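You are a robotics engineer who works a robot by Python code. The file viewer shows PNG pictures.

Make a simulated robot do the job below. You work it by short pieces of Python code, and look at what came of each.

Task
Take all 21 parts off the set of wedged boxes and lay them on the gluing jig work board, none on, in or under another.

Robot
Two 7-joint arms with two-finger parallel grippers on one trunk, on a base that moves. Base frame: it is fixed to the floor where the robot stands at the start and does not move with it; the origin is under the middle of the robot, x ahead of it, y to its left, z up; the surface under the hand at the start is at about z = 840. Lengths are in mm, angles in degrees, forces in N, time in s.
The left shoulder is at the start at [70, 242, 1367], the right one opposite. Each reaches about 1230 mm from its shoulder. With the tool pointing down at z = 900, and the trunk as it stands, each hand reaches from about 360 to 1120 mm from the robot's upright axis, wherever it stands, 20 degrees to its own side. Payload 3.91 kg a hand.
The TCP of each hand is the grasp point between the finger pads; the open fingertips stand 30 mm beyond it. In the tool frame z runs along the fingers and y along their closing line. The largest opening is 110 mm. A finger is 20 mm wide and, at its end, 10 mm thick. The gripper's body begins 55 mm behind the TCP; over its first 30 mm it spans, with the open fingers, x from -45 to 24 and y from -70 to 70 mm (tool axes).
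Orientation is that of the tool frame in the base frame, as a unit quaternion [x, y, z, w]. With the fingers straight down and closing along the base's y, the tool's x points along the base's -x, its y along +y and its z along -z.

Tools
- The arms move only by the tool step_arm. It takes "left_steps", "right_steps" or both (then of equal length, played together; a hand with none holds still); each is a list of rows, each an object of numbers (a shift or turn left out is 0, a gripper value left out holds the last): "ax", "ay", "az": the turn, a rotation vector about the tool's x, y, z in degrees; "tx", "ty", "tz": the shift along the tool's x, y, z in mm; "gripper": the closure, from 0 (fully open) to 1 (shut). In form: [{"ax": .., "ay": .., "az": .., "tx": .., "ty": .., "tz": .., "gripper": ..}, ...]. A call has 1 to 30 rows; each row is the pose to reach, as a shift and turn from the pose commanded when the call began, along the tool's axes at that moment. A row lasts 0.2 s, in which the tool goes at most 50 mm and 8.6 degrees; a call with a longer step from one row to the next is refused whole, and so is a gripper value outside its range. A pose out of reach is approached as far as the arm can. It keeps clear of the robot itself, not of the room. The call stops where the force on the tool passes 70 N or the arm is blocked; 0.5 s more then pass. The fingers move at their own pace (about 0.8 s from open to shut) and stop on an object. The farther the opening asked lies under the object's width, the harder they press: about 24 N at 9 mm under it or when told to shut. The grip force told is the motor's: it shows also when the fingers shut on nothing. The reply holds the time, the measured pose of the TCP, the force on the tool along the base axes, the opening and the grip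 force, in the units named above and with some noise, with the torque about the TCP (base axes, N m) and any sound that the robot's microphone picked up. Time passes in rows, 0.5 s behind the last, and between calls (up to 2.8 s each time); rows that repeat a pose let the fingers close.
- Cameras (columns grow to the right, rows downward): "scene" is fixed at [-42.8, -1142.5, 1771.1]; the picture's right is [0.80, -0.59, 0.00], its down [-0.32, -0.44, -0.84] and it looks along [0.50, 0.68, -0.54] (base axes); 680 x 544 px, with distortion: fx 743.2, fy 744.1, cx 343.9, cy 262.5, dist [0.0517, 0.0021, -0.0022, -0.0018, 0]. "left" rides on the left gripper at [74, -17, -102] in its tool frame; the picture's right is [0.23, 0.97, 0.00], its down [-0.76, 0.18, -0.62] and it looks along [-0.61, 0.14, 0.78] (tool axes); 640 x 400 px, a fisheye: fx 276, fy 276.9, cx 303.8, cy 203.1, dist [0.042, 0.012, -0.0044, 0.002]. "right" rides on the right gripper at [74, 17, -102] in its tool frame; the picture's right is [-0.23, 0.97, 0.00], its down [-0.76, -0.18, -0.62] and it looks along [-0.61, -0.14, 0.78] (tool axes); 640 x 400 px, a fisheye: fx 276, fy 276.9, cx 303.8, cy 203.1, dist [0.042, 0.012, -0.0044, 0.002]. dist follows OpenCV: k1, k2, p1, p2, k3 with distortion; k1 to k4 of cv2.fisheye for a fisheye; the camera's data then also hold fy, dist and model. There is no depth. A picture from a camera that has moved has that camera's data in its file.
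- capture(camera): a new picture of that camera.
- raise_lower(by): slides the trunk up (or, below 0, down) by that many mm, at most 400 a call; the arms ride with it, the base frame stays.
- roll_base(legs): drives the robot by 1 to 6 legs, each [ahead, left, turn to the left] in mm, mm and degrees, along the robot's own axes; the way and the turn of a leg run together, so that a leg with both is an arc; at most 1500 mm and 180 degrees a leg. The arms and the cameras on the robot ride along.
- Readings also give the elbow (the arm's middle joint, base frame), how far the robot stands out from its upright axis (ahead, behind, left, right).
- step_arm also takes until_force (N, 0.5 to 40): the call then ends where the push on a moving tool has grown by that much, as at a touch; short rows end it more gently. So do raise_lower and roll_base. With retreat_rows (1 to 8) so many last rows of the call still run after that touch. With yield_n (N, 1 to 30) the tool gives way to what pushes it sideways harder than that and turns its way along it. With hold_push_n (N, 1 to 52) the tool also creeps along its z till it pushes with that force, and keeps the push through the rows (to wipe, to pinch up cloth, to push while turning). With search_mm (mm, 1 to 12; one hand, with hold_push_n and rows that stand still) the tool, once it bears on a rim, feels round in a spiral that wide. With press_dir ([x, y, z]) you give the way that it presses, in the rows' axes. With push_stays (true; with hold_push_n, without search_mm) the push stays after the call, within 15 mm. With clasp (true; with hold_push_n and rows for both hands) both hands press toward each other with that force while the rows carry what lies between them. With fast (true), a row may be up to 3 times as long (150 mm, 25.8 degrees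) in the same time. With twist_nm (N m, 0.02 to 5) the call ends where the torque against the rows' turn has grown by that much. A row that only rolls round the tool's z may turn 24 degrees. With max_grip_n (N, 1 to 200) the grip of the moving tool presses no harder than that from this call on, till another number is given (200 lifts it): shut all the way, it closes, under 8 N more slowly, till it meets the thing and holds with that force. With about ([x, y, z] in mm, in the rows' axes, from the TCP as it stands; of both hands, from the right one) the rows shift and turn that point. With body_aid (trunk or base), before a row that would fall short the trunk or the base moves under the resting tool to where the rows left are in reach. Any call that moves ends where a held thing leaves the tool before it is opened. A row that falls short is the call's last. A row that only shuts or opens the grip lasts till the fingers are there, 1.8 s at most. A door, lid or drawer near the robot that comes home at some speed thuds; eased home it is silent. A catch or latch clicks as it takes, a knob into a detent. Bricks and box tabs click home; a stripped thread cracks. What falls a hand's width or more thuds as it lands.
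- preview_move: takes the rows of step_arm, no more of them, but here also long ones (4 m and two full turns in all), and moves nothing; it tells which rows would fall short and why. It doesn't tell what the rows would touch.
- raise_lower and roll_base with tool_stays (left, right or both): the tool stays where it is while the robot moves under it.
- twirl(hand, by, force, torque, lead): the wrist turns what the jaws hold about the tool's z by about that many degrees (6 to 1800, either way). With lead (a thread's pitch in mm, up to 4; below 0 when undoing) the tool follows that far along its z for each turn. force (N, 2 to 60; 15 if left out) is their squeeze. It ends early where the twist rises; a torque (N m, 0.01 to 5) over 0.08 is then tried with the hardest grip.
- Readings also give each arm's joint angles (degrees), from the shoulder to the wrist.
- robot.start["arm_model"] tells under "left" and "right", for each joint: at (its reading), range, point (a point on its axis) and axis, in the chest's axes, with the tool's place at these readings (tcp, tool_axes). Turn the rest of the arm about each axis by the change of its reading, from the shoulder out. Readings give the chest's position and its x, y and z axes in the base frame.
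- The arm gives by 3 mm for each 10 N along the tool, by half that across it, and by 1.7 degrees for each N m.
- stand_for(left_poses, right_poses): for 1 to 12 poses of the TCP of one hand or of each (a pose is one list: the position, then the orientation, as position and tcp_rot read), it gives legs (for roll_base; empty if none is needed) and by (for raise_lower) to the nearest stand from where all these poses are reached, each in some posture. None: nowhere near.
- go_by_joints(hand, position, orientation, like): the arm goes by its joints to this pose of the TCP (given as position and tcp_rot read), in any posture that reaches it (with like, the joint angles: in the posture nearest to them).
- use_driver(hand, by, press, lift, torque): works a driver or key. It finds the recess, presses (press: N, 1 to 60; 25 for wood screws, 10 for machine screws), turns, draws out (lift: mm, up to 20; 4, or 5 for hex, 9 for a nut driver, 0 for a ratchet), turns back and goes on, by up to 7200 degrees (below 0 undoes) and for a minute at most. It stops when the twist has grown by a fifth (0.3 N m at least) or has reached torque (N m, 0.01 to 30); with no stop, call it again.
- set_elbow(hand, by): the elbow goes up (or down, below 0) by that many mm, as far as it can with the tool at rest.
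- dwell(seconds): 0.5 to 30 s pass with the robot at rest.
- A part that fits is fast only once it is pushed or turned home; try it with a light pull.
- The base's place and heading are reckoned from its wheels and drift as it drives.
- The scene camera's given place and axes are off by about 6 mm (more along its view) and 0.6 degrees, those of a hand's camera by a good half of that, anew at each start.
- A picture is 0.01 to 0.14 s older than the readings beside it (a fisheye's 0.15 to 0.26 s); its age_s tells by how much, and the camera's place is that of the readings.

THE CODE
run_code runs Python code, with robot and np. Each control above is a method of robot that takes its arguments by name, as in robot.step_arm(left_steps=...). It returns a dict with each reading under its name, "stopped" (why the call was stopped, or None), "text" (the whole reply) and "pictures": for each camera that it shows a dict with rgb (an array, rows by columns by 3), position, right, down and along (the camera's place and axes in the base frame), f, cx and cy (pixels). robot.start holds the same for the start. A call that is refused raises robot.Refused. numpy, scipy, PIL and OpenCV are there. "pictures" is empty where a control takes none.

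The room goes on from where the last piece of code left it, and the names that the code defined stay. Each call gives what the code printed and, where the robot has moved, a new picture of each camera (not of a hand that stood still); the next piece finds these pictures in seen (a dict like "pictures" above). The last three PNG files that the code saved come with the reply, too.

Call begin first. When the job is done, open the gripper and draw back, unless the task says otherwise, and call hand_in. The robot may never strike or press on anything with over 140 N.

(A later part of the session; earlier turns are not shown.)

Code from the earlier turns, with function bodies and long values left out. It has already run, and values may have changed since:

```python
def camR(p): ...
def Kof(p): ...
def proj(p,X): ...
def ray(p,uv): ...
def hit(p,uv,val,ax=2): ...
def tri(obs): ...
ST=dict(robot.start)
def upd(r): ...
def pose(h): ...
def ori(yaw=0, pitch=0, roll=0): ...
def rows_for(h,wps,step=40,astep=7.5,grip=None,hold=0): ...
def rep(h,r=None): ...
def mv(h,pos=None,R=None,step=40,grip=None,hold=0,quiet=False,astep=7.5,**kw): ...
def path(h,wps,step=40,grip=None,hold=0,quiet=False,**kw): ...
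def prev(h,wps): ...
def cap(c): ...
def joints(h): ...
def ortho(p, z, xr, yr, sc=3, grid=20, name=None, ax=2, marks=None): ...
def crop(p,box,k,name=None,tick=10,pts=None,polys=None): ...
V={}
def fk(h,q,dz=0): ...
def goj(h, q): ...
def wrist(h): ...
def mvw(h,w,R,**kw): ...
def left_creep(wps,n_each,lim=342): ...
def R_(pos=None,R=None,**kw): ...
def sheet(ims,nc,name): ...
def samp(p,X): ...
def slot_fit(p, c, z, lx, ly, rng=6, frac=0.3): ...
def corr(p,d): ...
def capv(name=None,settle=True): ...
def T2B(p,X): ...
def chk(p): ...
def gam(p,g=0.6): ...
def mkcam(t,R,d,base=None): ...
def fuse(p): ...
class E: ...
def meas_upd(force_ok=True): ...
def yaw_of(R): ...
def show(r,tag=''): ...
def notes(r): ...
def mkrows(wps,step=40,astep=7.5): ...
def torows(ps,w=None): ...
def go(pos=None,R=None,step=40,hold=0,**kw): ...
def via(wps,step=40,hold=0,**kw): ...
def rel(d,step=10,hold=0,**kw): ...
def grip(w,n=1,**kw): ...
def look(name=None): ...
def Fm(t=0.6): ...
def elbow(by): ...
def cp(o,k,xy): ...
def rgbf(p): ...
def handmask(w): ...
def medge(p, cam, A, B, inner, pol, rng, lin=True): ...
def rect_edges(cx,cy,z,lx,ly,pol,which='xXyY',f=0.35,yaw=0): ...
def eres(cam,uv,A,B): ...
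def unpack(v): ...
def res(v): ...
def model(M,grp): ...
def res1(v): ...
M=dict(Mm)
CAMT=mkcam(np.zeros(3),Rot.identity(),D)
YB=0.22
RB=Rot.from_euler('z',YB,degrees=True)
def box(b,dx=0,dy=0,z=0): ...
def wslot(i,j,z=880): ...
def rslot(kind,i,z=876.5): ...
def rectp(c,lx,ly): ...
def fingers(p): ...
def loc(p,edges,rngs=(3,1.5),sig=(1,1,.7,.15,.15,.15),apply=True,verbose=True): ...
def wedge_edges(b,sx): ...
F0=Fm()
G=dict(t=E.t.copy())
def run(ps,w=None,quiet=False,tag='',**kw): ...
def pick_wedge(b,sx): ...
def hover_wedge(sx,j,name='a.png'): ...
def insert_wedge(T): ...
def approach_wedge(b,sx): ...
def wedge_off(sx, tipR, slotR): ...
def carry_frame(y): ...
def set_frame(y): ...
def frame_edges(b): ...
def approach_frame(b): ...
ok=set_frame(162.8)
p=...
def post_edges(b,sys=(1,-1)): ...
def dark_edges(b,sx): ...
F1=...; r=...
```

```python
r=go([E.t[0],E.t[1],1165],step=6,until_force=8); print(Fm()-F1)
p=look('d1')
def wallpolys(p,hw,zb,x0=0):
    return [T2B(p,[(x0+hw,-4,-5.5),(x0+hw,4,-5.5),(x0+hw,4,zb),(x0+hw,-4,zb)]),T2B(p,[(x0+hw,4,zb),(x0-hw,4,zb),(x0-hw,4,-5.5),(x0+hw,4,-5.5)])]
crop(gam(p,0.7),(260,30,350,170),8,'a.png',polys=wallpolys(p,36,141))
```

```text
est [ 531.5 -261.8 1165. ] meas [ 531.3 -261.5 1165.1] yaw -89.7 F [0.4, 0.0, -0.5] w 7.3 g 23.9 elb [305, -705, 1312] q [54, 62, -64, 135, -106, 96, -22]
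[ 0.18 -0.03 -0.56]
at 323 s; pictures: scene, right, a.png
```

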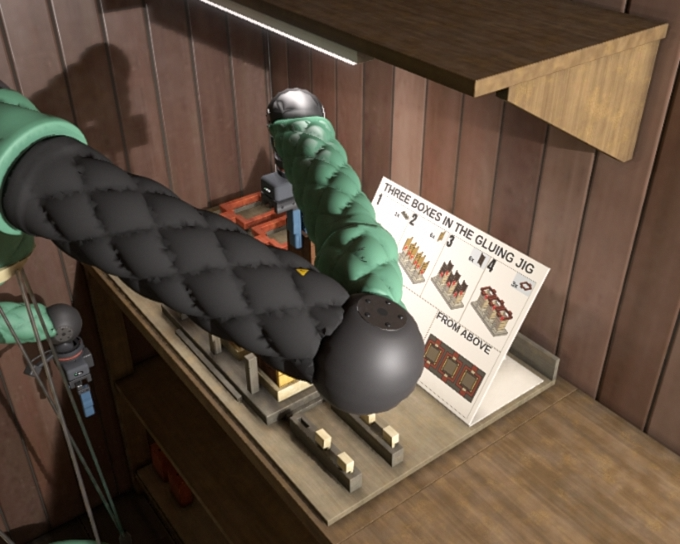

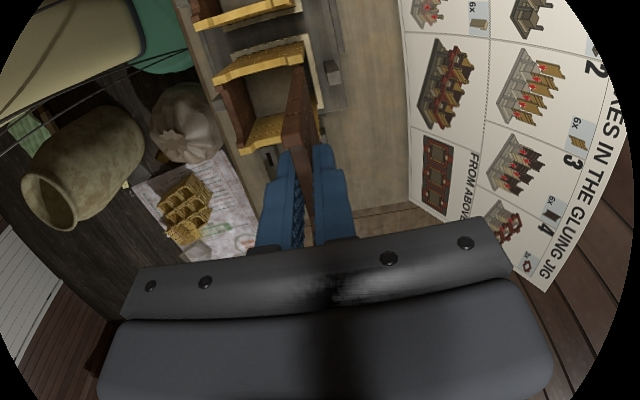

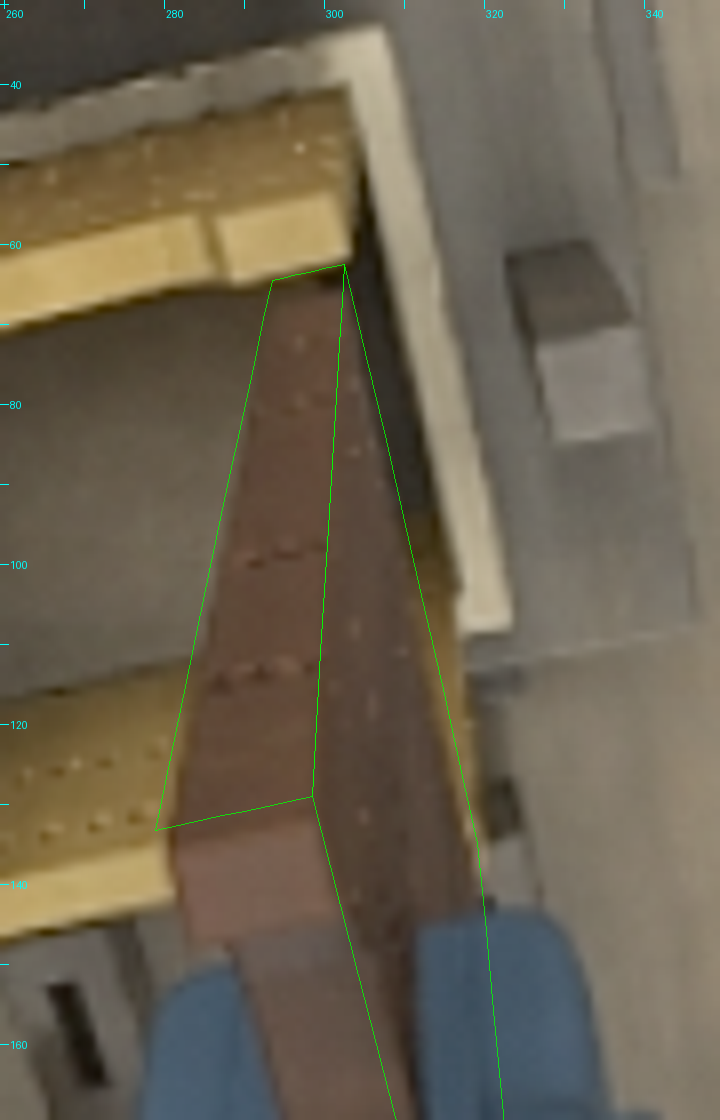

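```python
go((560,-60,1168),ori(YB-90),step=35)
if ST['right_elbow'][2]<1340:
    go(rslot('D',5,1168),ori(YB-90),step=35)
    go(rslot('D',5,1045),ori(YB-90),step=25)
    p=look('d2'); loc(p,model(M,'r'))
    crop(gam(p,0.7),(250,20,360,170),8,'a.png',polys=wallpolys(p,36,141)+[rectp(rslot('D',i),9.7,73.4) for i in(4,5)])
```

```text
est [ 560.5  -60.  1166.7] meas [ 561.   -60.1 1165.3] yaw -89.8 F [0.4, 0.1, -1.7] w 7.3 g 23.3 elb [480, -549, 1286] q [65, 38, -76, 128, -107, 100, -5]
 est [ 614.6  218.6 1168.2] meas [ 614.3  219.2 1168.3] yaw -89.9 F [-0.7, -1.0, -1.4] w 7.3 g 23.8 elb [586, -278, 1299] q [72, 8, -82, 102, -107, 98, 2]
 est [ 615.9  217.3 1045.4] meas [ 616.7  216.9 1045.8] yaw -89.8 F [-0.7, 0.2, -0.5] w 7.3 g 23.7 elb [563, -283, 1244] q [66, 8, -88, 97, -114, 91, -2]
loc n 49 d [ 0.53  0.5   0.26  0.    0.01 -0.08] rms 0.55
at 331 s; pictures: scene, right, a.png
```

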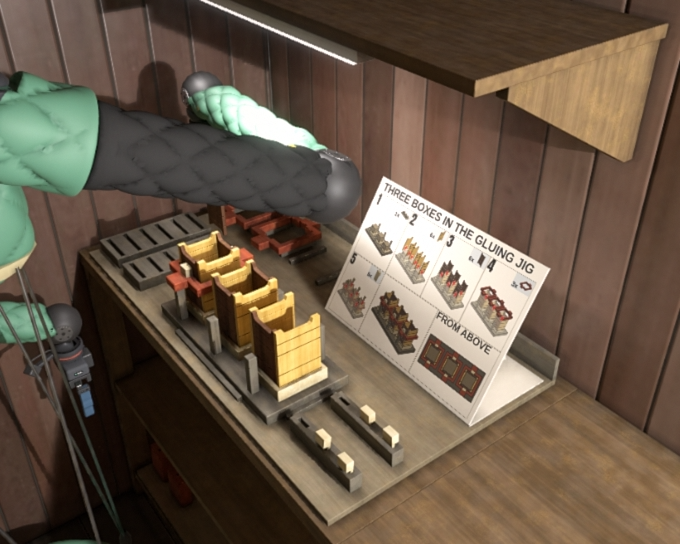

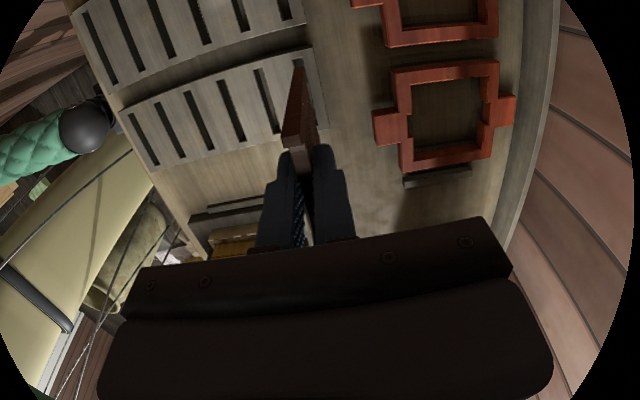

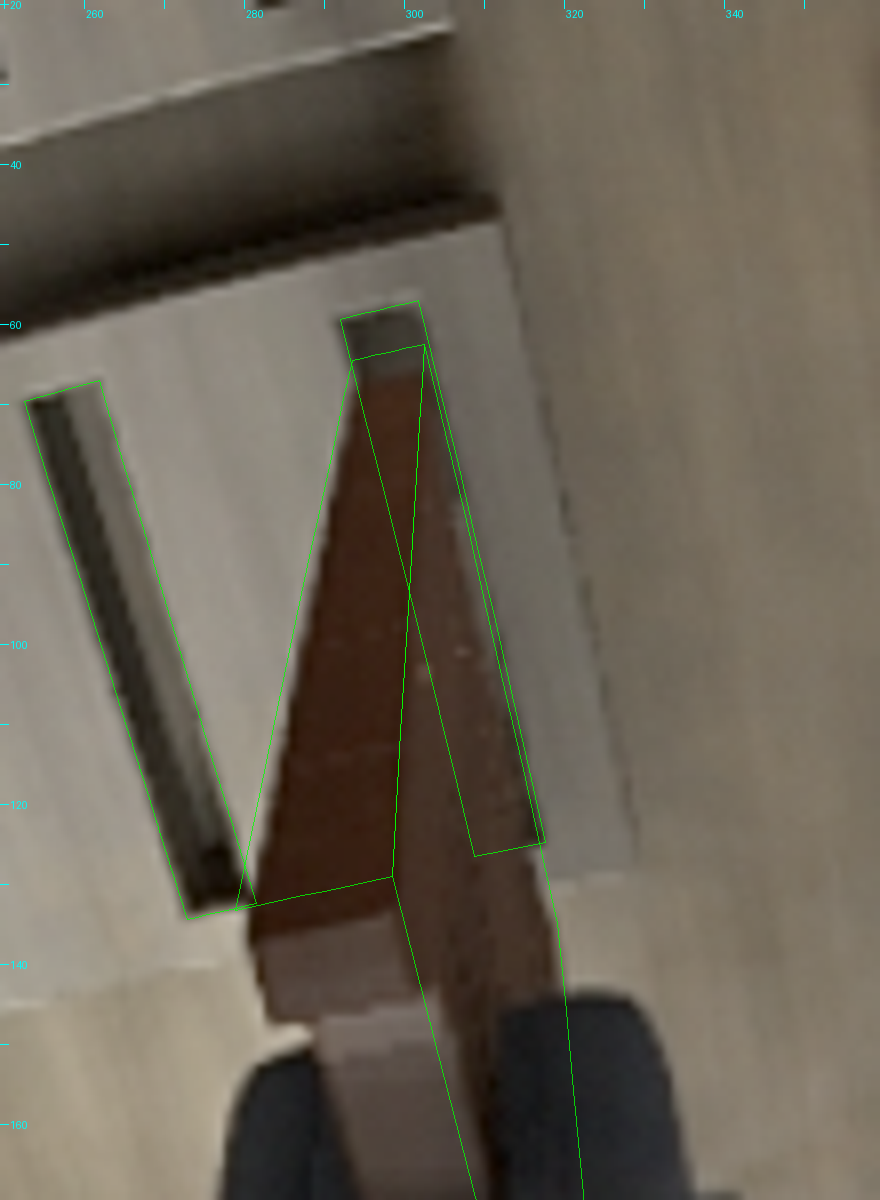

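```python
T=rslot('D',5,1022)+[0,1.4,0]
go(T,ori(YB-90),step=10,quiet=True)
p=look('d3'); loc(p,model(M,'r')); F1=Fm()
go(T,ori(YB-90),quiet=True)
r=go([T[0],T[1],985],step=3,until_force=3); print(Fm()-F1)
q=look('d4'); loc(q,model(M,'r'),apply=False)
sheet([crop(gam(k,0.7),(275,45,330,145),10,polys=[rectp(rslot('D',5),9.7,73.4)]) for k in(p,q)],2,'a.png')
```

```text
loc n 48 d [-0.34  0.02  0.61 -0.01  0.07  0.16] rms 0.49
 est [615.1 219.  985.6] meas [615.1 218.  985.6] yaw -89.7 F [0.2, 1.9, -0.8] w 7.3 g 23.3 elb [551, -281, 1220] q [63, 8, -91, 94, -118, 88, -3]
  >> ["stopped in row 13 (right hand): the force on the tool changed by as much as was asked; the commanded pose now lies on the row's line, as far along as the tool got"]
[0.31 1.27 0.68]
loc n 43 d [ 0.02 -0.21  0.29 -0.08 -0.08 -0.16] rms 0.62
at 338 s; pictures: scene, right, a.png
```

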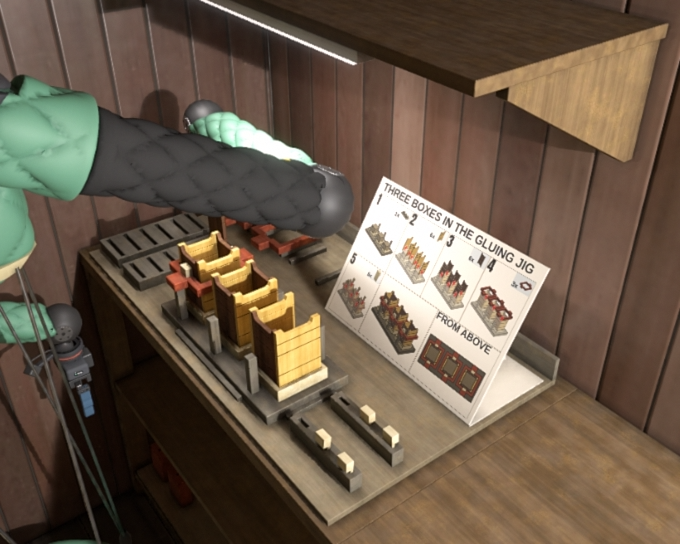

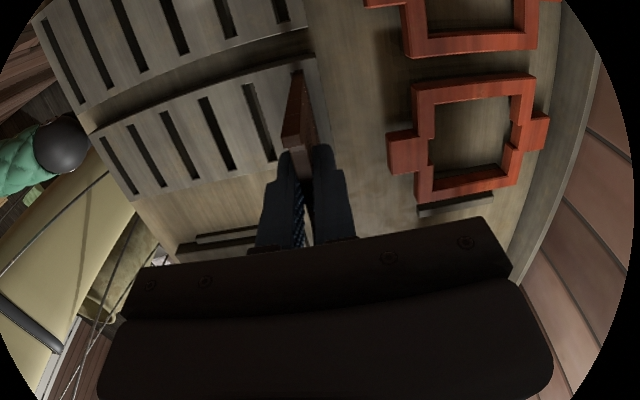

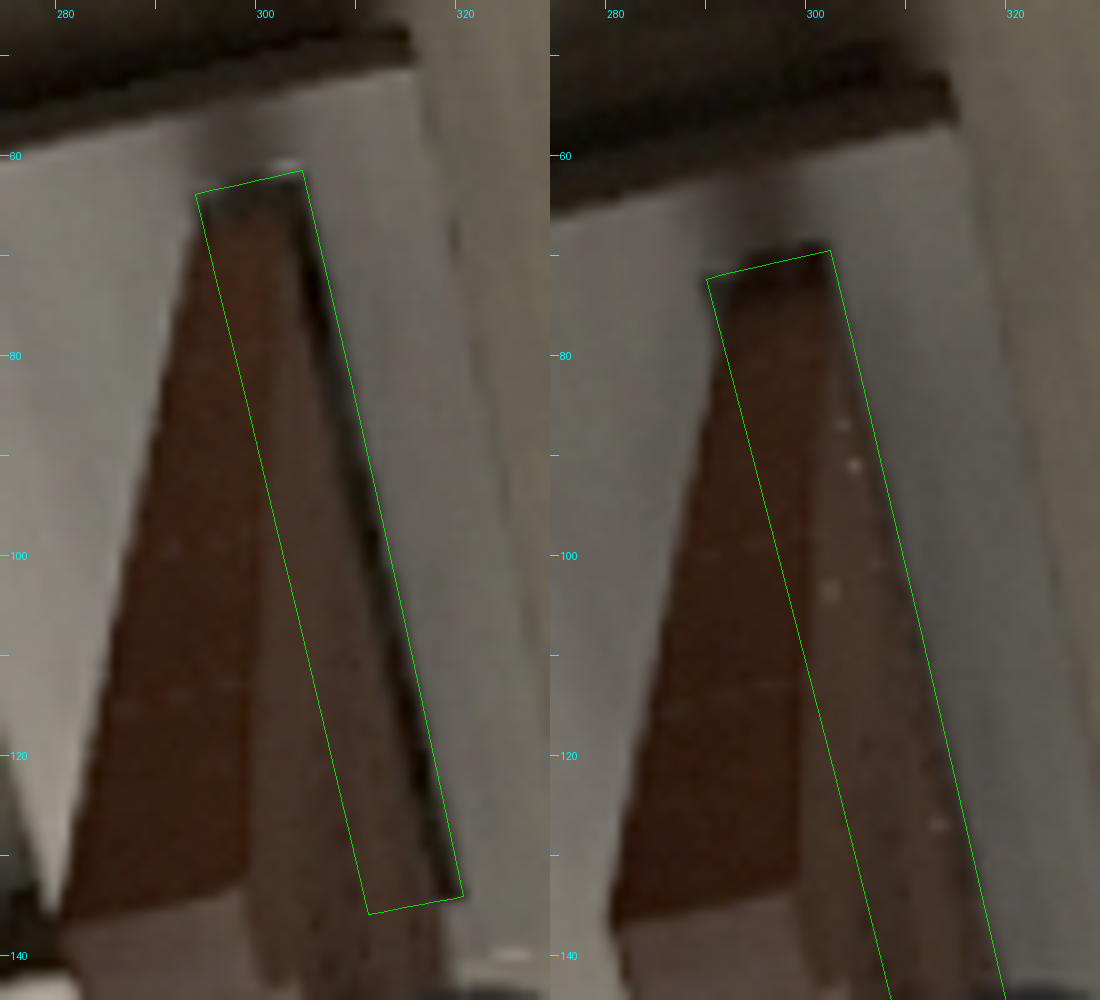

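```python
rel((0,0.7,0),quiet=True); print(Fm()-F1)
r=rel((0,0,-6),step=1.5,until_force=4); print(Fm()-F1)
if r['stopped']:
    grip(22); rel((0,0,45),step=10,quiet=True); go((E.t[0],E.t[1],1075),step=30)
    p=look(); crop(gam(p,0.7),(220,20,400,200),5,'a.png',polys=[rectp(rslot('D',5,991),8,72)])
```

```text
[0.18 0.32 2.26]
 est [615.3 219.4 985.3] meas [615.  218.3 985.3] yaw -89.8 F [-0.5, -0.3, -1.2] w 7.3 g 24.1 elb [551, -278, 1218] q [63, 8, -91, 94, -117, 88, -3]
  >> ["stopped in row 3 (right hand): the force on the tool changed by as much as was asked; the commanded pose now lies on the row's line, as far along as the tool got"]
[-0.27  0.05  0.66]
grip 22 -> 22.2 g 0.1 F [0.5, 0.8, -0.1] T [0.03, -0.03, -0.02]
 est [ 615.3  219.3 1074.5] meas [ 616.2  219.8 1072.9] yaw -89.9 F [0.2, 1.0, 1.0] w 22.2 g 0.0 elb [571, -282, 1257] q [68, 8, -87, 99, -112, 93, 0]
at 344 s; pictures: scene, right, a.png
```

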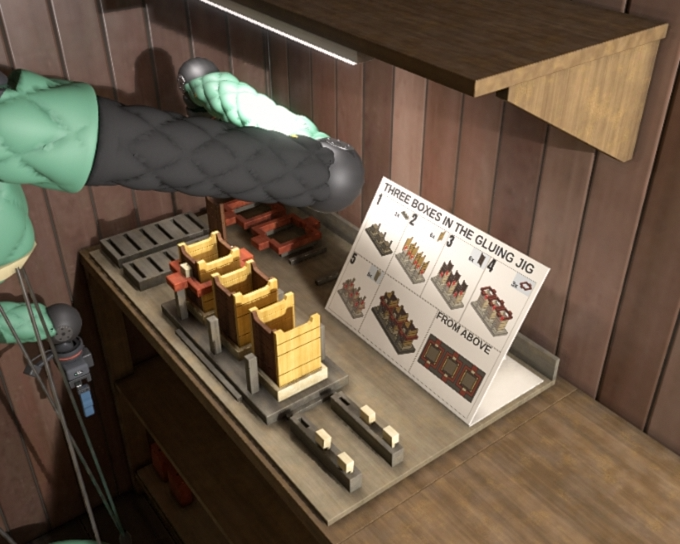

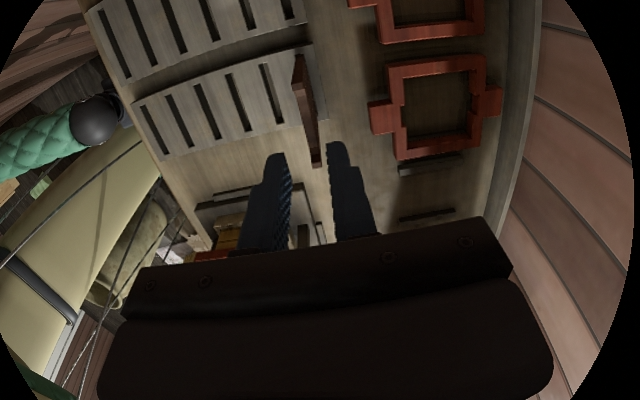

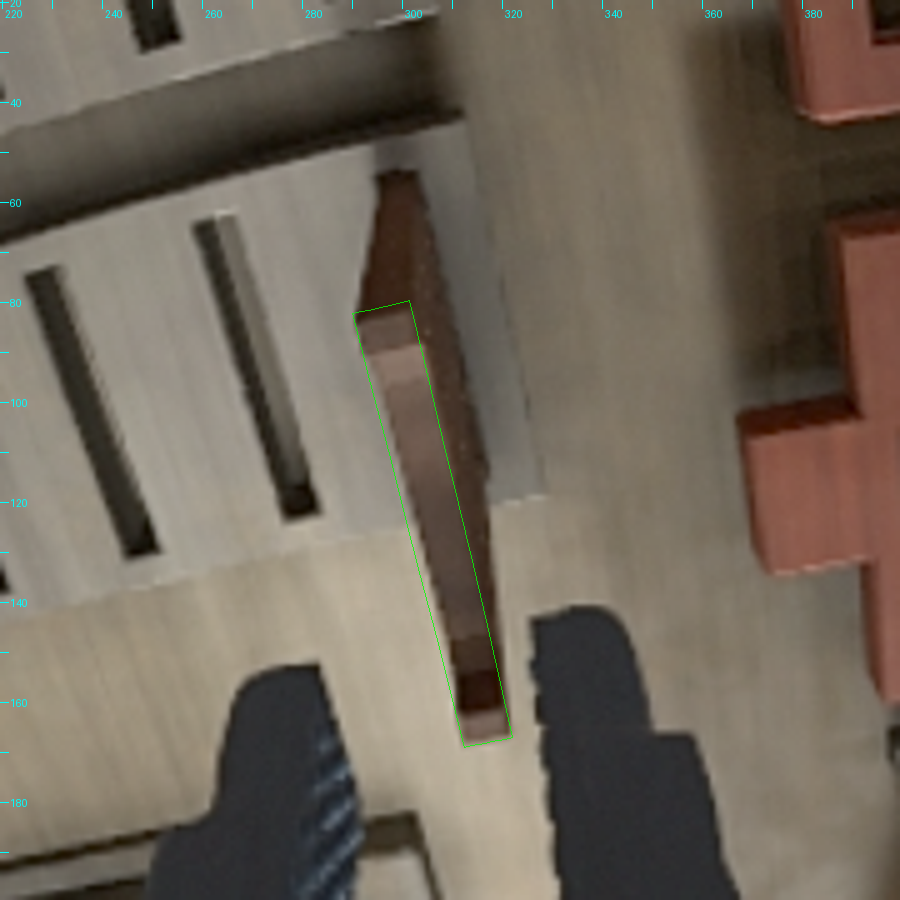

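```python
LW=135.6
def held(p,hw,L=LW):
    # offsets of the held wall's near bottom edge (tool x) and of its side (tool y)
    q=dict(p); q['mask']=np.zeros((400,640),bool); out={}
    uv=medge(q,CAMT,(hw,-2.5,-5.5),(hw,2.5,-5.5),(hw-3,0,-5.5),0,6); xt=hit(CAMT,uv,-5.5)[0] if uv is not None else hw; out['xt']=xt-hw
    uv=medge(q,CAMT,(xt,-2.5,L),(xt,2.5,L),(xt,0,L-20),0,3.5); out['xb']=hit(CAMT,uv,L)[0]-hw if uv is not None else np.nan
    xb=out['xb']+hw if uv is not None else xt
    uv=medge(q,CAMT,(xb,-4,L-40),(xb,-4,L-5),(xb,0,L-20),0,2.5); out['yl']=hit(CAMT,uv,xb,0)[1]+4 if uv is not None else np.nan
    uv=medge(q,CAMT,(xb-5,4,L),(xb-40,4,L),(xb-20,4,L-20),0,2.5); out['yr']=hit(CAMT,uv,L)[1]-4 if uv is not None else np.nan
    print('held',{k:round(float(x),2) for k,x in out.items()}); return out
print(held(V['d2'],35.5),held(V['d1'],35.5))
FILLED=set([('D',5)])
def rack_edges(skip=()):
    Ed=[];a=np.radians(YB)
    for k,l in(('D',73.4),('Y',89.75)):
        for i in range(6):
            if (k,i) in FILLED or (k,i) in skip: continue
            c=rslot(k,i)[:2]; Ed+=rect_edges(*c,876.5,9.75,l,-1,'xXy',yaw=a)+rect_edges(*c,876.5,9.75,l,0,'Y',yaw=a)
    return Ed
def pick_dark(b,sx,other=True):
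    R=ori(YB-90)
    via([((E.t[0],E.t[1],max(E.t[2],1068)),None),(box(b,sx*40,0,1068),R)],step=40,w=30,quiet=True)
    go(box(b,sx*40,0,1050),R,step=15,quiet=True)
    p=look('d0'); x=loc(p,post_edges(b)+dark_edges(b,sx))
    crop(gam(p,0.7),(200,60,420,240),4,'b.png',polys=[rectp(box(b,sx*40,0,1002),8,48)]+[rectp(box(b,s1*37.5,sy*40,1012.5),13,8) for s1 in(1,-1) for sy in(1,-1)]+fingers(p))
    if x is None or np.abs(x[:3]).max()>2: return False
    go(box(b,sx*40,0,1045),R,quiet=True)
    r=go(box(b,sx*40,0,1007),R,step=5,until_force=4)
    if r['stopped']: return False
    G['F']=Fm(); grip(0,n=2); f=Fm()-G['F']; print('after close',f)
    if not 6<ST['right_grip_width']<9 or np.linalg.norm(f)>4: return False
    if b==-1 and sx==-1:
        r=go([E.t[0],E.t[1],1085],step=5,until_force=8)
        if r['stopped']: return False
        r=go(E.t+RB.apply([35,0,80]),step=5,until_force=6)
    else: r=go([E.t[0],E.t[1],1165],step=5,until_force=8)
    return not r['stopped']
def hover_wall(k,i,yaw):
    R=ori(YB+yaw); hw=35.5 if k=='D' else 44
    via([((max(E.t[0],480),E.t[1]+30,1165),None),(rslot(k,i,1165),R)],step=35,quiet=True)
    show({'text':''},'over')
    go(rslot(k,i,1050),R,step=25,quiet=True)
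    p=look('d2'); loc(p,rack_edges([(k,i)])); h=held(p,hw)
    xb=h['xb'] if np.isfinite(h['xb']) else h['xt']; yo=np.nanmean([h['yl'],h['yr'],0])
    T=rslot(k,i,1017)-R.apply([xb,yo,0])
    go(T,R,step=10,quiet=True)
    q=look('d3'); loc(q,rack_edges([(k,i)])); print('off',E.t-T)
    pol=lambda p:[T2B(p,[(hw+h['xt'],-4,-5.5),(hw+h['xt'],4,-5.5),(hw+xb,4+yo,LW),(hw+xb,-4+yo,LW)])]
    sheet([crop(gam(p,0.65),(272,35,332,145),9,polys=pol(p)),crop(gam(q,0.65),(272,35,332,145),9,polys=[rectp(rslot(k,i),9.7,2*hw+2)])],2,'a.png')
    return T,R
def insert_wall(k,i,T,R):
    go(T,R,quiet=True); F1=Fm()
    r=go([T[0],T[1],1000],step=3,until_force=3)
    if r['stopped']: print('F',Fm()-F1); return False
    for n in range(3):
        r=go([E.t[0],E.t[1],982],step=3,until_force=3.5); f=Fm()-F1; print('F',f)
        if E.t[2]<987.5: break
        rel(np.r_[np.clip(f[:2]*0.5,-.8,.8),0],quiet=True)
    if E.t[2]>988 or not r['stopped']: return False
    grip(22); rel((0,0,45),step=10,quiet=True); go((E.t[0],E.t[1],1070),step=30,quiet=True); FILLED.add((k,i)); return True
if pick_dark(-1,-1): T,Rw=hover_wall('D',4,-90)
```

```text
held {'xt': -1.45, 'xb': -1.27, 'yl': -0.23, 'yr': 1.23}
held {'xt': -0.79, 'xb': 1.92, 'yl': -1.78, 'yr': -0.43}
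{'xt': np.float64(-1.4533083915046419), 'xb': np.float64(-1.2697270704040804), 'yl': np.float64(-0.22662540433481837), 'yr': np.float64(1.2318048016131176)} {'xt': np.float64(-0.7913264879174164), 'xb': np.float64(1.920174970224899), 'yl': np.float64(-1.782520795435044), 'yr': np.float64(-0.4348737581063702)}
loc n 14 d [ 0.83  0.61 -0.63  0.05  0.01  0.03] rms 0.75
 est [ 452.  -262.6 1007. ] meas [ 451.5 -263.  1006.8] yaw -89.8 F [0.0, 0.3, 0.5] w 30.3 g 0.0 elb [286, -717, 1321] q [56, 65, -92, 136, -124, 78, -16]
grip 0 -> 7.4 g 23.7 F [0.3, 0.0, -0.3] T [-0.01, 0.01, 0.0]
after close [-0.25 -0.01  0.3 ]
 est [ 451.9 -262.7 1085.1] meas [ 452.2 -262.9 1085.3] yaw -89.9 F [0.7, -0.6, 0.4] w 7.4 g 23.8 elb [286, -730, 1352] q [63, 68, -89, 141, -115, 83, -15]
 est [ 487.1 -263.  1165.2] meas [ 487.5 -264.  1165.5] yaw -89.9 F [-0.3, 0.8, -1.4] w 7.4 g 23.9 elb [301, -726, 1384] q [69, 67, -83, 140, -105, 88, -17]
over est [ 576.4  216.1 1162.9] meas [ 577.3  215.1 1161.4] yaw -89.9 F [0.2, 0.1, -0.7] w 7.4 g 23.9 elb [590, -285, 1314] q [74, 8, -86, 106, -106, 96, 6]
  >> ['']
loc n 34 d [ 0.   -0.03  0.59 -0.02  0.02 -0.09] rms 0.62
held {'xt': -0.15, 'xb': nan, 'yl': -0.48, 'yr': nan}
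loc n 34 d [ 0.53 -0.05  0.96 -0.    0.06  0.1 ] rms 0.48
off [ 0.77 -0.06  1.06]
at 371 s; pictures: scene, right, b.png, a.png
```

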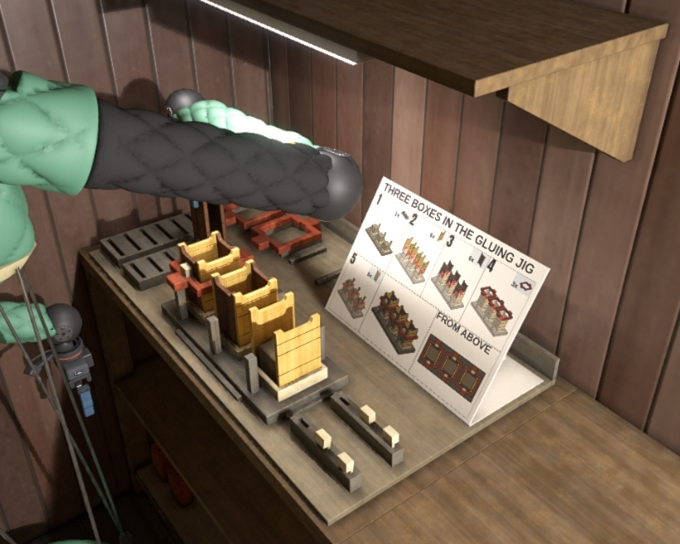

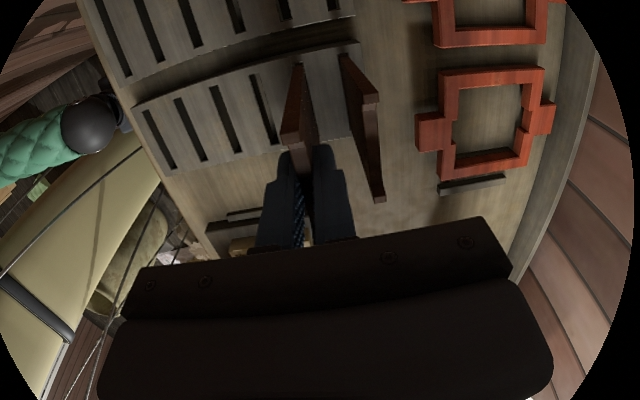

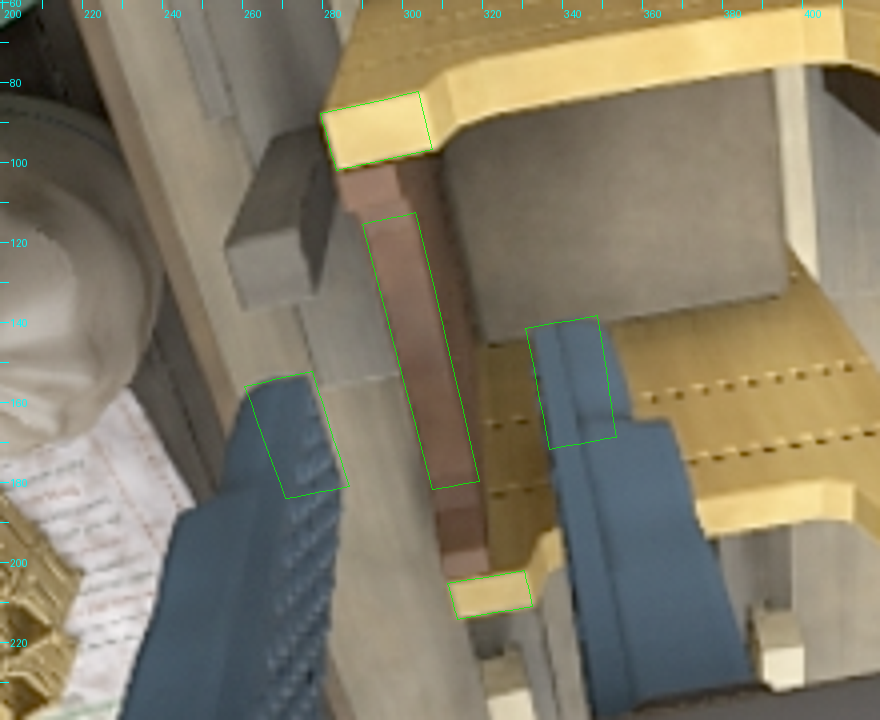

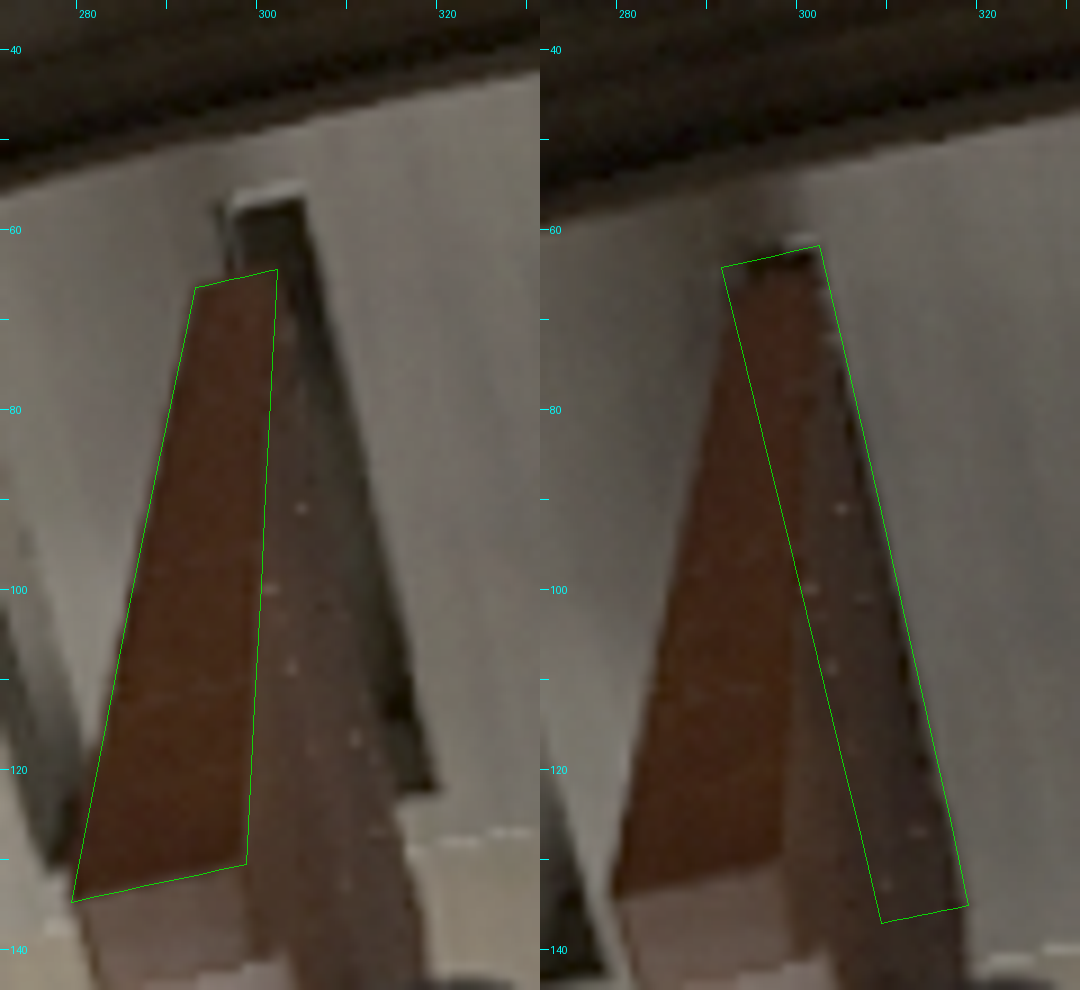

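```python
T=rslot('D',4,1017)+[0,0.3,0]
ok=insert_wall('D',4,T,Rw); print(ok)
def yellow_edges(b,sy): return post_edges(b,(sy,))+rect_edges(*box(b,0,sy*40)[:2],1003,40,8,1,'yY',yaw=np.radians(YB))
def over_yellow(b,sy):
    R=ori(YB)
    via([((E.t[0],E.t[1],max(E.t[2],1068)),None),(box(b,0,sy*40,1068),R)],step=40,w=30,quiet=True)
    go(box(b,0,sy*40,1050),R,step=15,quiet=True)
    p=look('y0'); x=loc(p,yellow_edges(b,sy))
    crop(gam(p,0.7),(200,40,420,240),5,'b.png',polys=[rectp(box(b,0,sy*40,1003),44,8)]+[rectp(box(b,s1*37.5,sy*40,1012.5),13,8) for s1 in(1,-1)]+fingers(p))
    return x is not None and np.abs(x[:3]).max()<2.5
if ok: print(over_yellow(-1,-1))
```

```text
est [ 575.2  217.7 1011. ] meas [ 575.6  219.3 1011. ] yaw -89.7 F [-0.5, 0.2, -0.8] w 7.4 g 23.7 elb [563, -282, 1242] q [66, 8, -94, 100, -115, 88, 3]
  >> ["stopped in row 4 (right hand): the force on the tool changed by as much as was asked; the commanded pose now lies on the row's line, as far along as the tool got"]
F [-0.08  0.29  0.14]
False
at 374 s; pictures: scene, right
```

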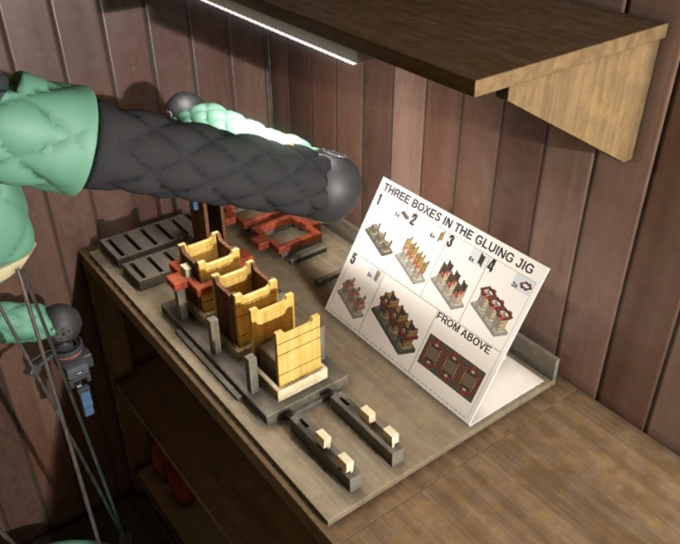

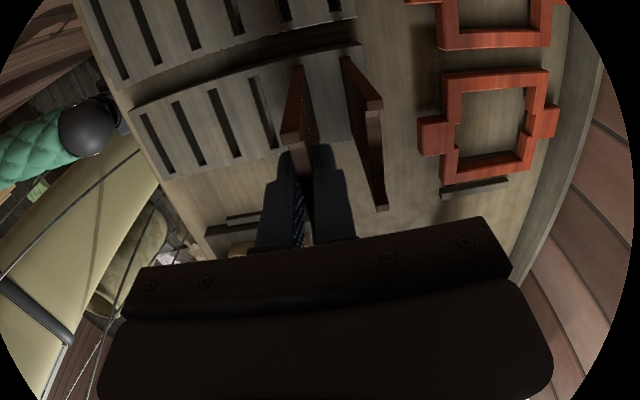

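```python
q=look('d4'); loc(q,rack_edges([('D',4)])); print(E.t-rslot('D',4),np.degrees((ori(YB-90).inv()*E.R).as_rotvec()))
crop(gam(q,0.55),(280,50,330,145),12,'a.png',polys=[rectp(rslot('D',4),9.7,73.4)])
crop(gam(q,0.55),(280,50,330,145),12,'b.png')
```

```text
loc n 34 d [0.73 0.67 0.5  0.04 0.01 0.08] rms 0.51
[  0.78   1.16 135.14] [ 0.01  0.01 -0.15]
at 375 s; pictures: scene, a.png, b.png
```

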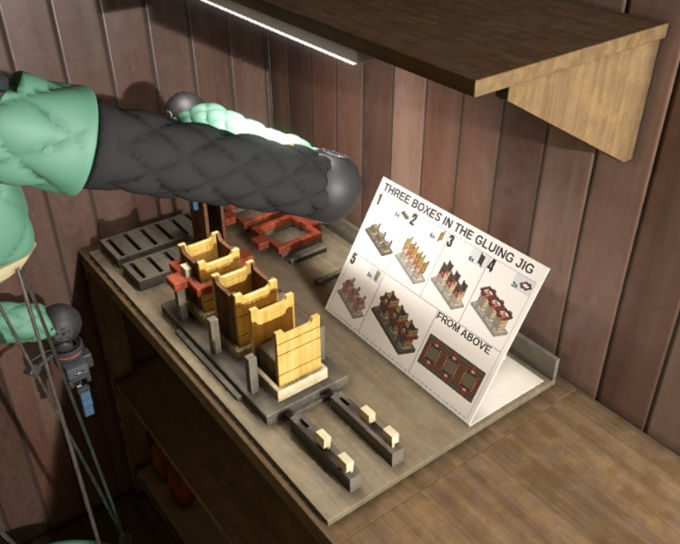

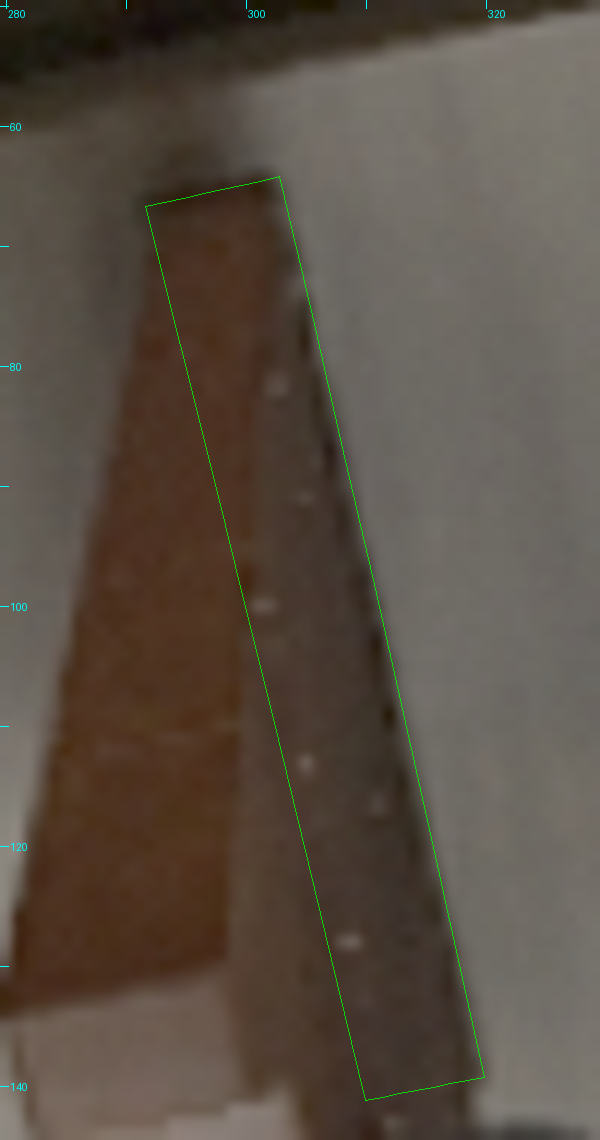

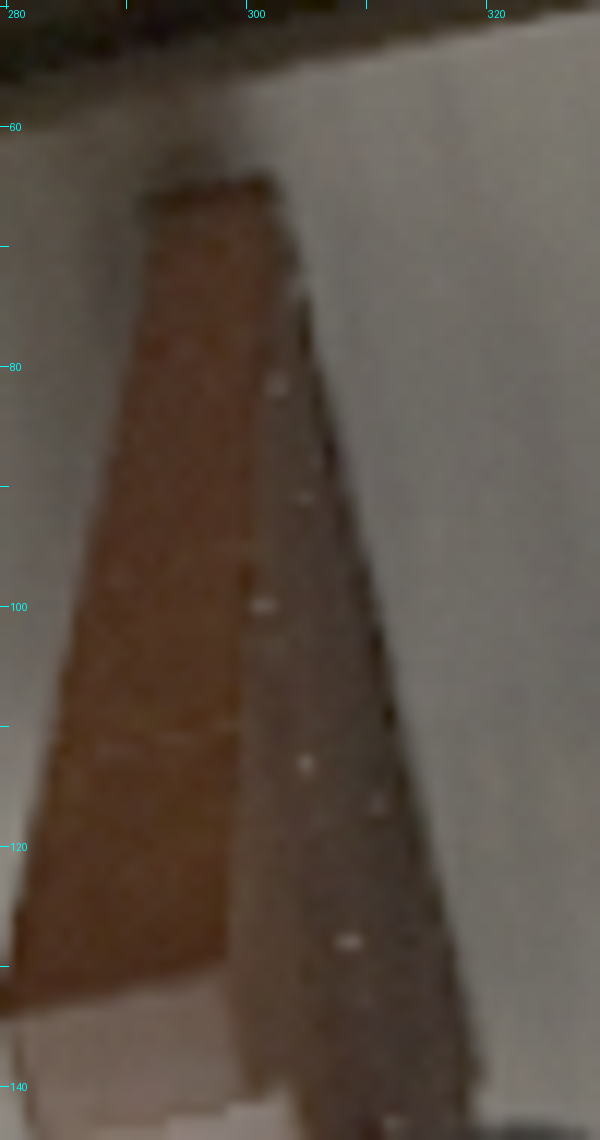

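```python
def insert_wall(k,i,T,R,tries=4,first=True):
    offs=[(0,0),(0,0),(0,0.6),(0,-0.6),(0.5,0),(-0.5,0)]
    ok=False
    for n in range(tries):
        Tn=T+np.r_[offs[n],0]
        if n or not first:
            q=look('d4'); loc(q,rack_edges([(k,i)])); print('  rest off',E.t-T)
            rel((0,0,4),quiet=True)
        go([Tn[0],Tn[1],E.t[2]],R,quiet=True); F1=Fm()
        r=go([Tn[0],Tn[1],1000],step=3,until_force=3,quiet=True)
        if not r['stopped']: ok=True; break
    if not ok: return False
    for n in range(3):
        r=go([E.t[0],E.t[1],981],step=3,until_force=3.5); f=Fm()-F1; print('F',f)
        if E.t[2]<987.5: break
        rel(np.r_[np.clip(f[:2]*0.5,-.8,.8),0],quiet=True)
    if E.t[2]>988 or not r['stopped']: return False
    grip(22); rel((0,0,45),step=10,quiet=True); go((E.t[0],E.t[1],1070),step=30,quiet=True); FILLED.add((k,i)); return True
T=rslot('D',4,1017)+[0.2,0.2,0]
ok=insert_wall('D',4,T,Rw,first=False); print(ok)
if ok: print(over_yellow(-1,-1))
```

```text
loc n 34 d [ 0.09  0.08  0.2  -0.   -0.01  0.01] rms 0.48
  rest off [ 0.67  1.04 -5.16]
 est [575.2 217.6 985.7] meas [575.  217.7 985.7] yaw -89.9 F [0.0, -0.5, -1.0] w 7.4 g 24.0 elb [561, -282, 1234] q [65, 8, -95, 99, -116, 86, 3]
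  >> ["stopped in row 7 (right hand): the force on the tool changed by as much as was asked; the commanded pose now lies on the row's line, as far along as the tool got"]
F [-0.17  0.33  0.64]
grip 22 -> 22.6 g 0.1 F [0.3, 0.6, -0.2] T [0.01, 0.0, 0.0]
True
loc n 7 d [-0.77 -0.02 -0.32  0.01  0.04  0.11] rms 0.69
True
at 390 s; pictures: scene, right, b.png
```

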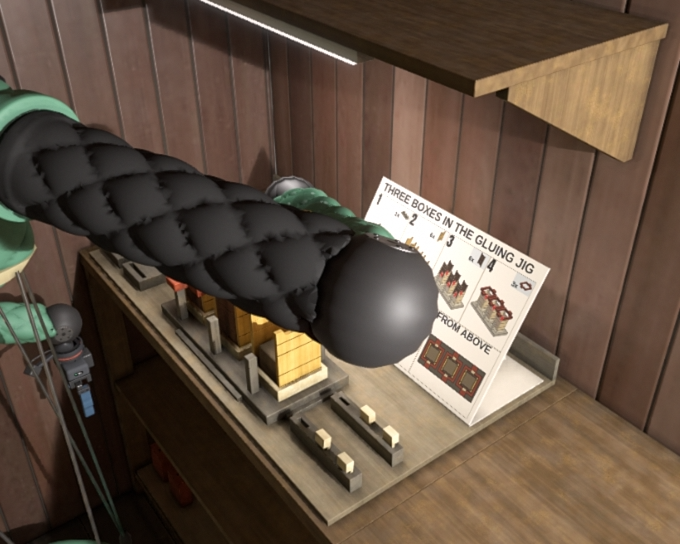

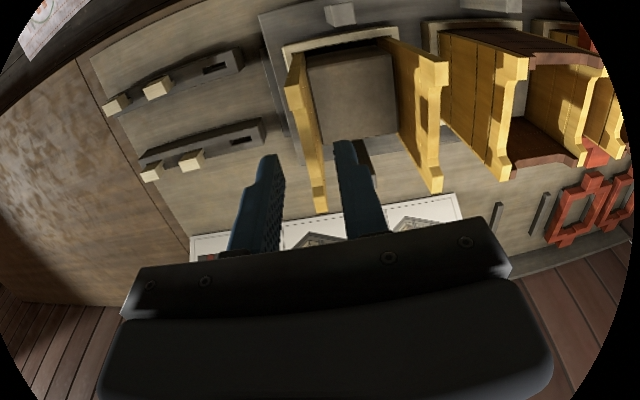

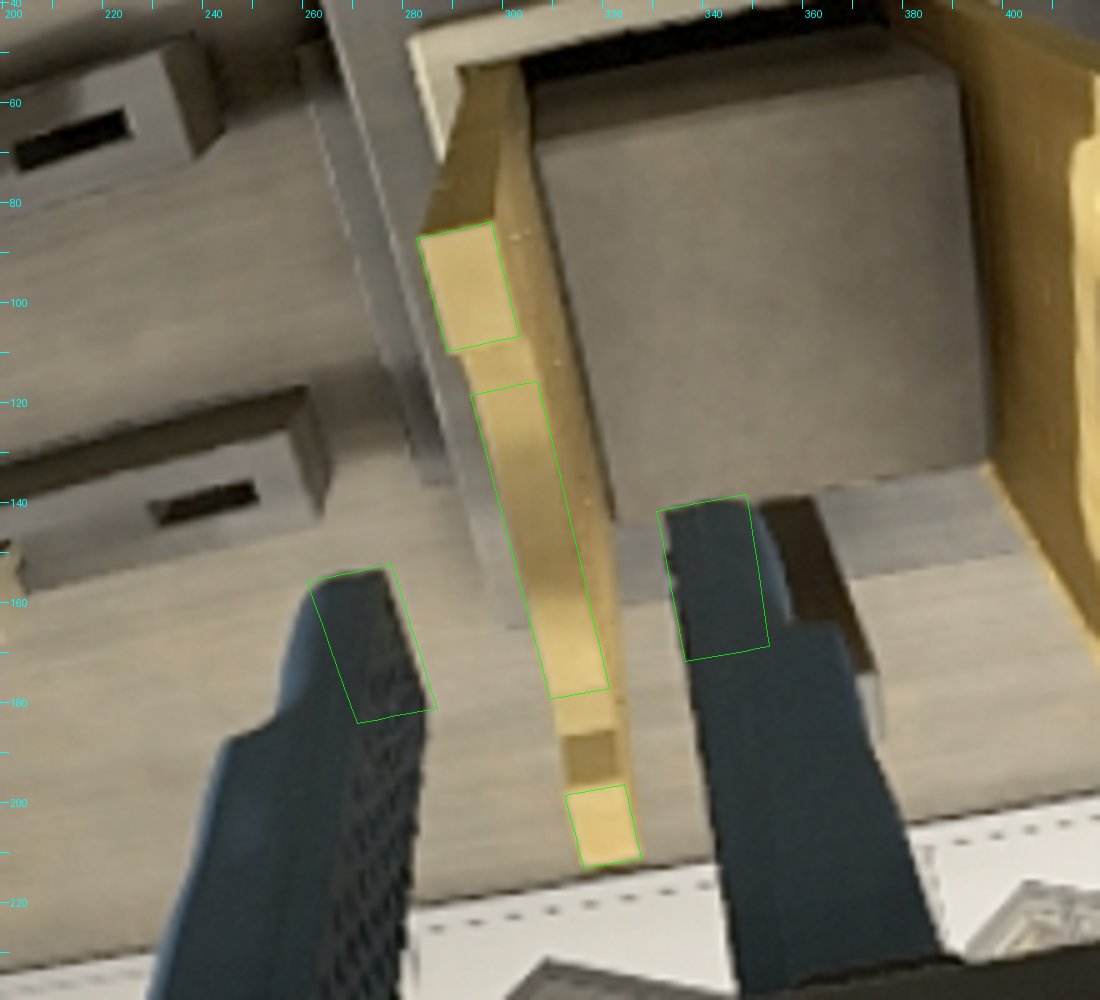

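```python
print('left wall base',hit(V['k3'],(467,100),840),hit(V['k3'],(468,60),840))
def over_yellow(b,sy):
    R=ori(YB-90)
    via([((E.t[0],E.t[1],max(E.t[2],1068)),None),(box(b,0,sy*40,1068),R)],step=40,w=106,quiet=True)
    go(box(b,0,sy*40,1052),R,step=15)
    p=look('y0'); x=loc(p,yellow_edges(b,sy))
    crop(gam(p,0.7),(190,80,450,240),5,'b.png',polys=[rectp(box(b,0,sy*40,1003),44,8)]+[rectp(box(b,s1*37.5,sy*40,1012.5),13,8) for s1 in(1,-1)]+fingers(p))
    return x is not None and np.abs(x[:3]).max()<2.5
print(over_yellow(-1,-1))
```

```text
left wall base [693.43 291.04 840.  ] [661.31 290.86 840.  ]
 est [ 492.7 -302.7 1051.5] meas [ 494.  -303.5 1050.1] yaw -89.9 F [0.1, 1.1, 0.4] w 105.7 g 0.0 elb [284, -734, 1387] q [71, 69, -100, 134, -115, 76, -21]
loc n 8 d [ 0.91  0.34  0.23 -0.01 -0.03 -0.04] rms 1.00
True
at 394 s; pictures: scene, right, b.png
```

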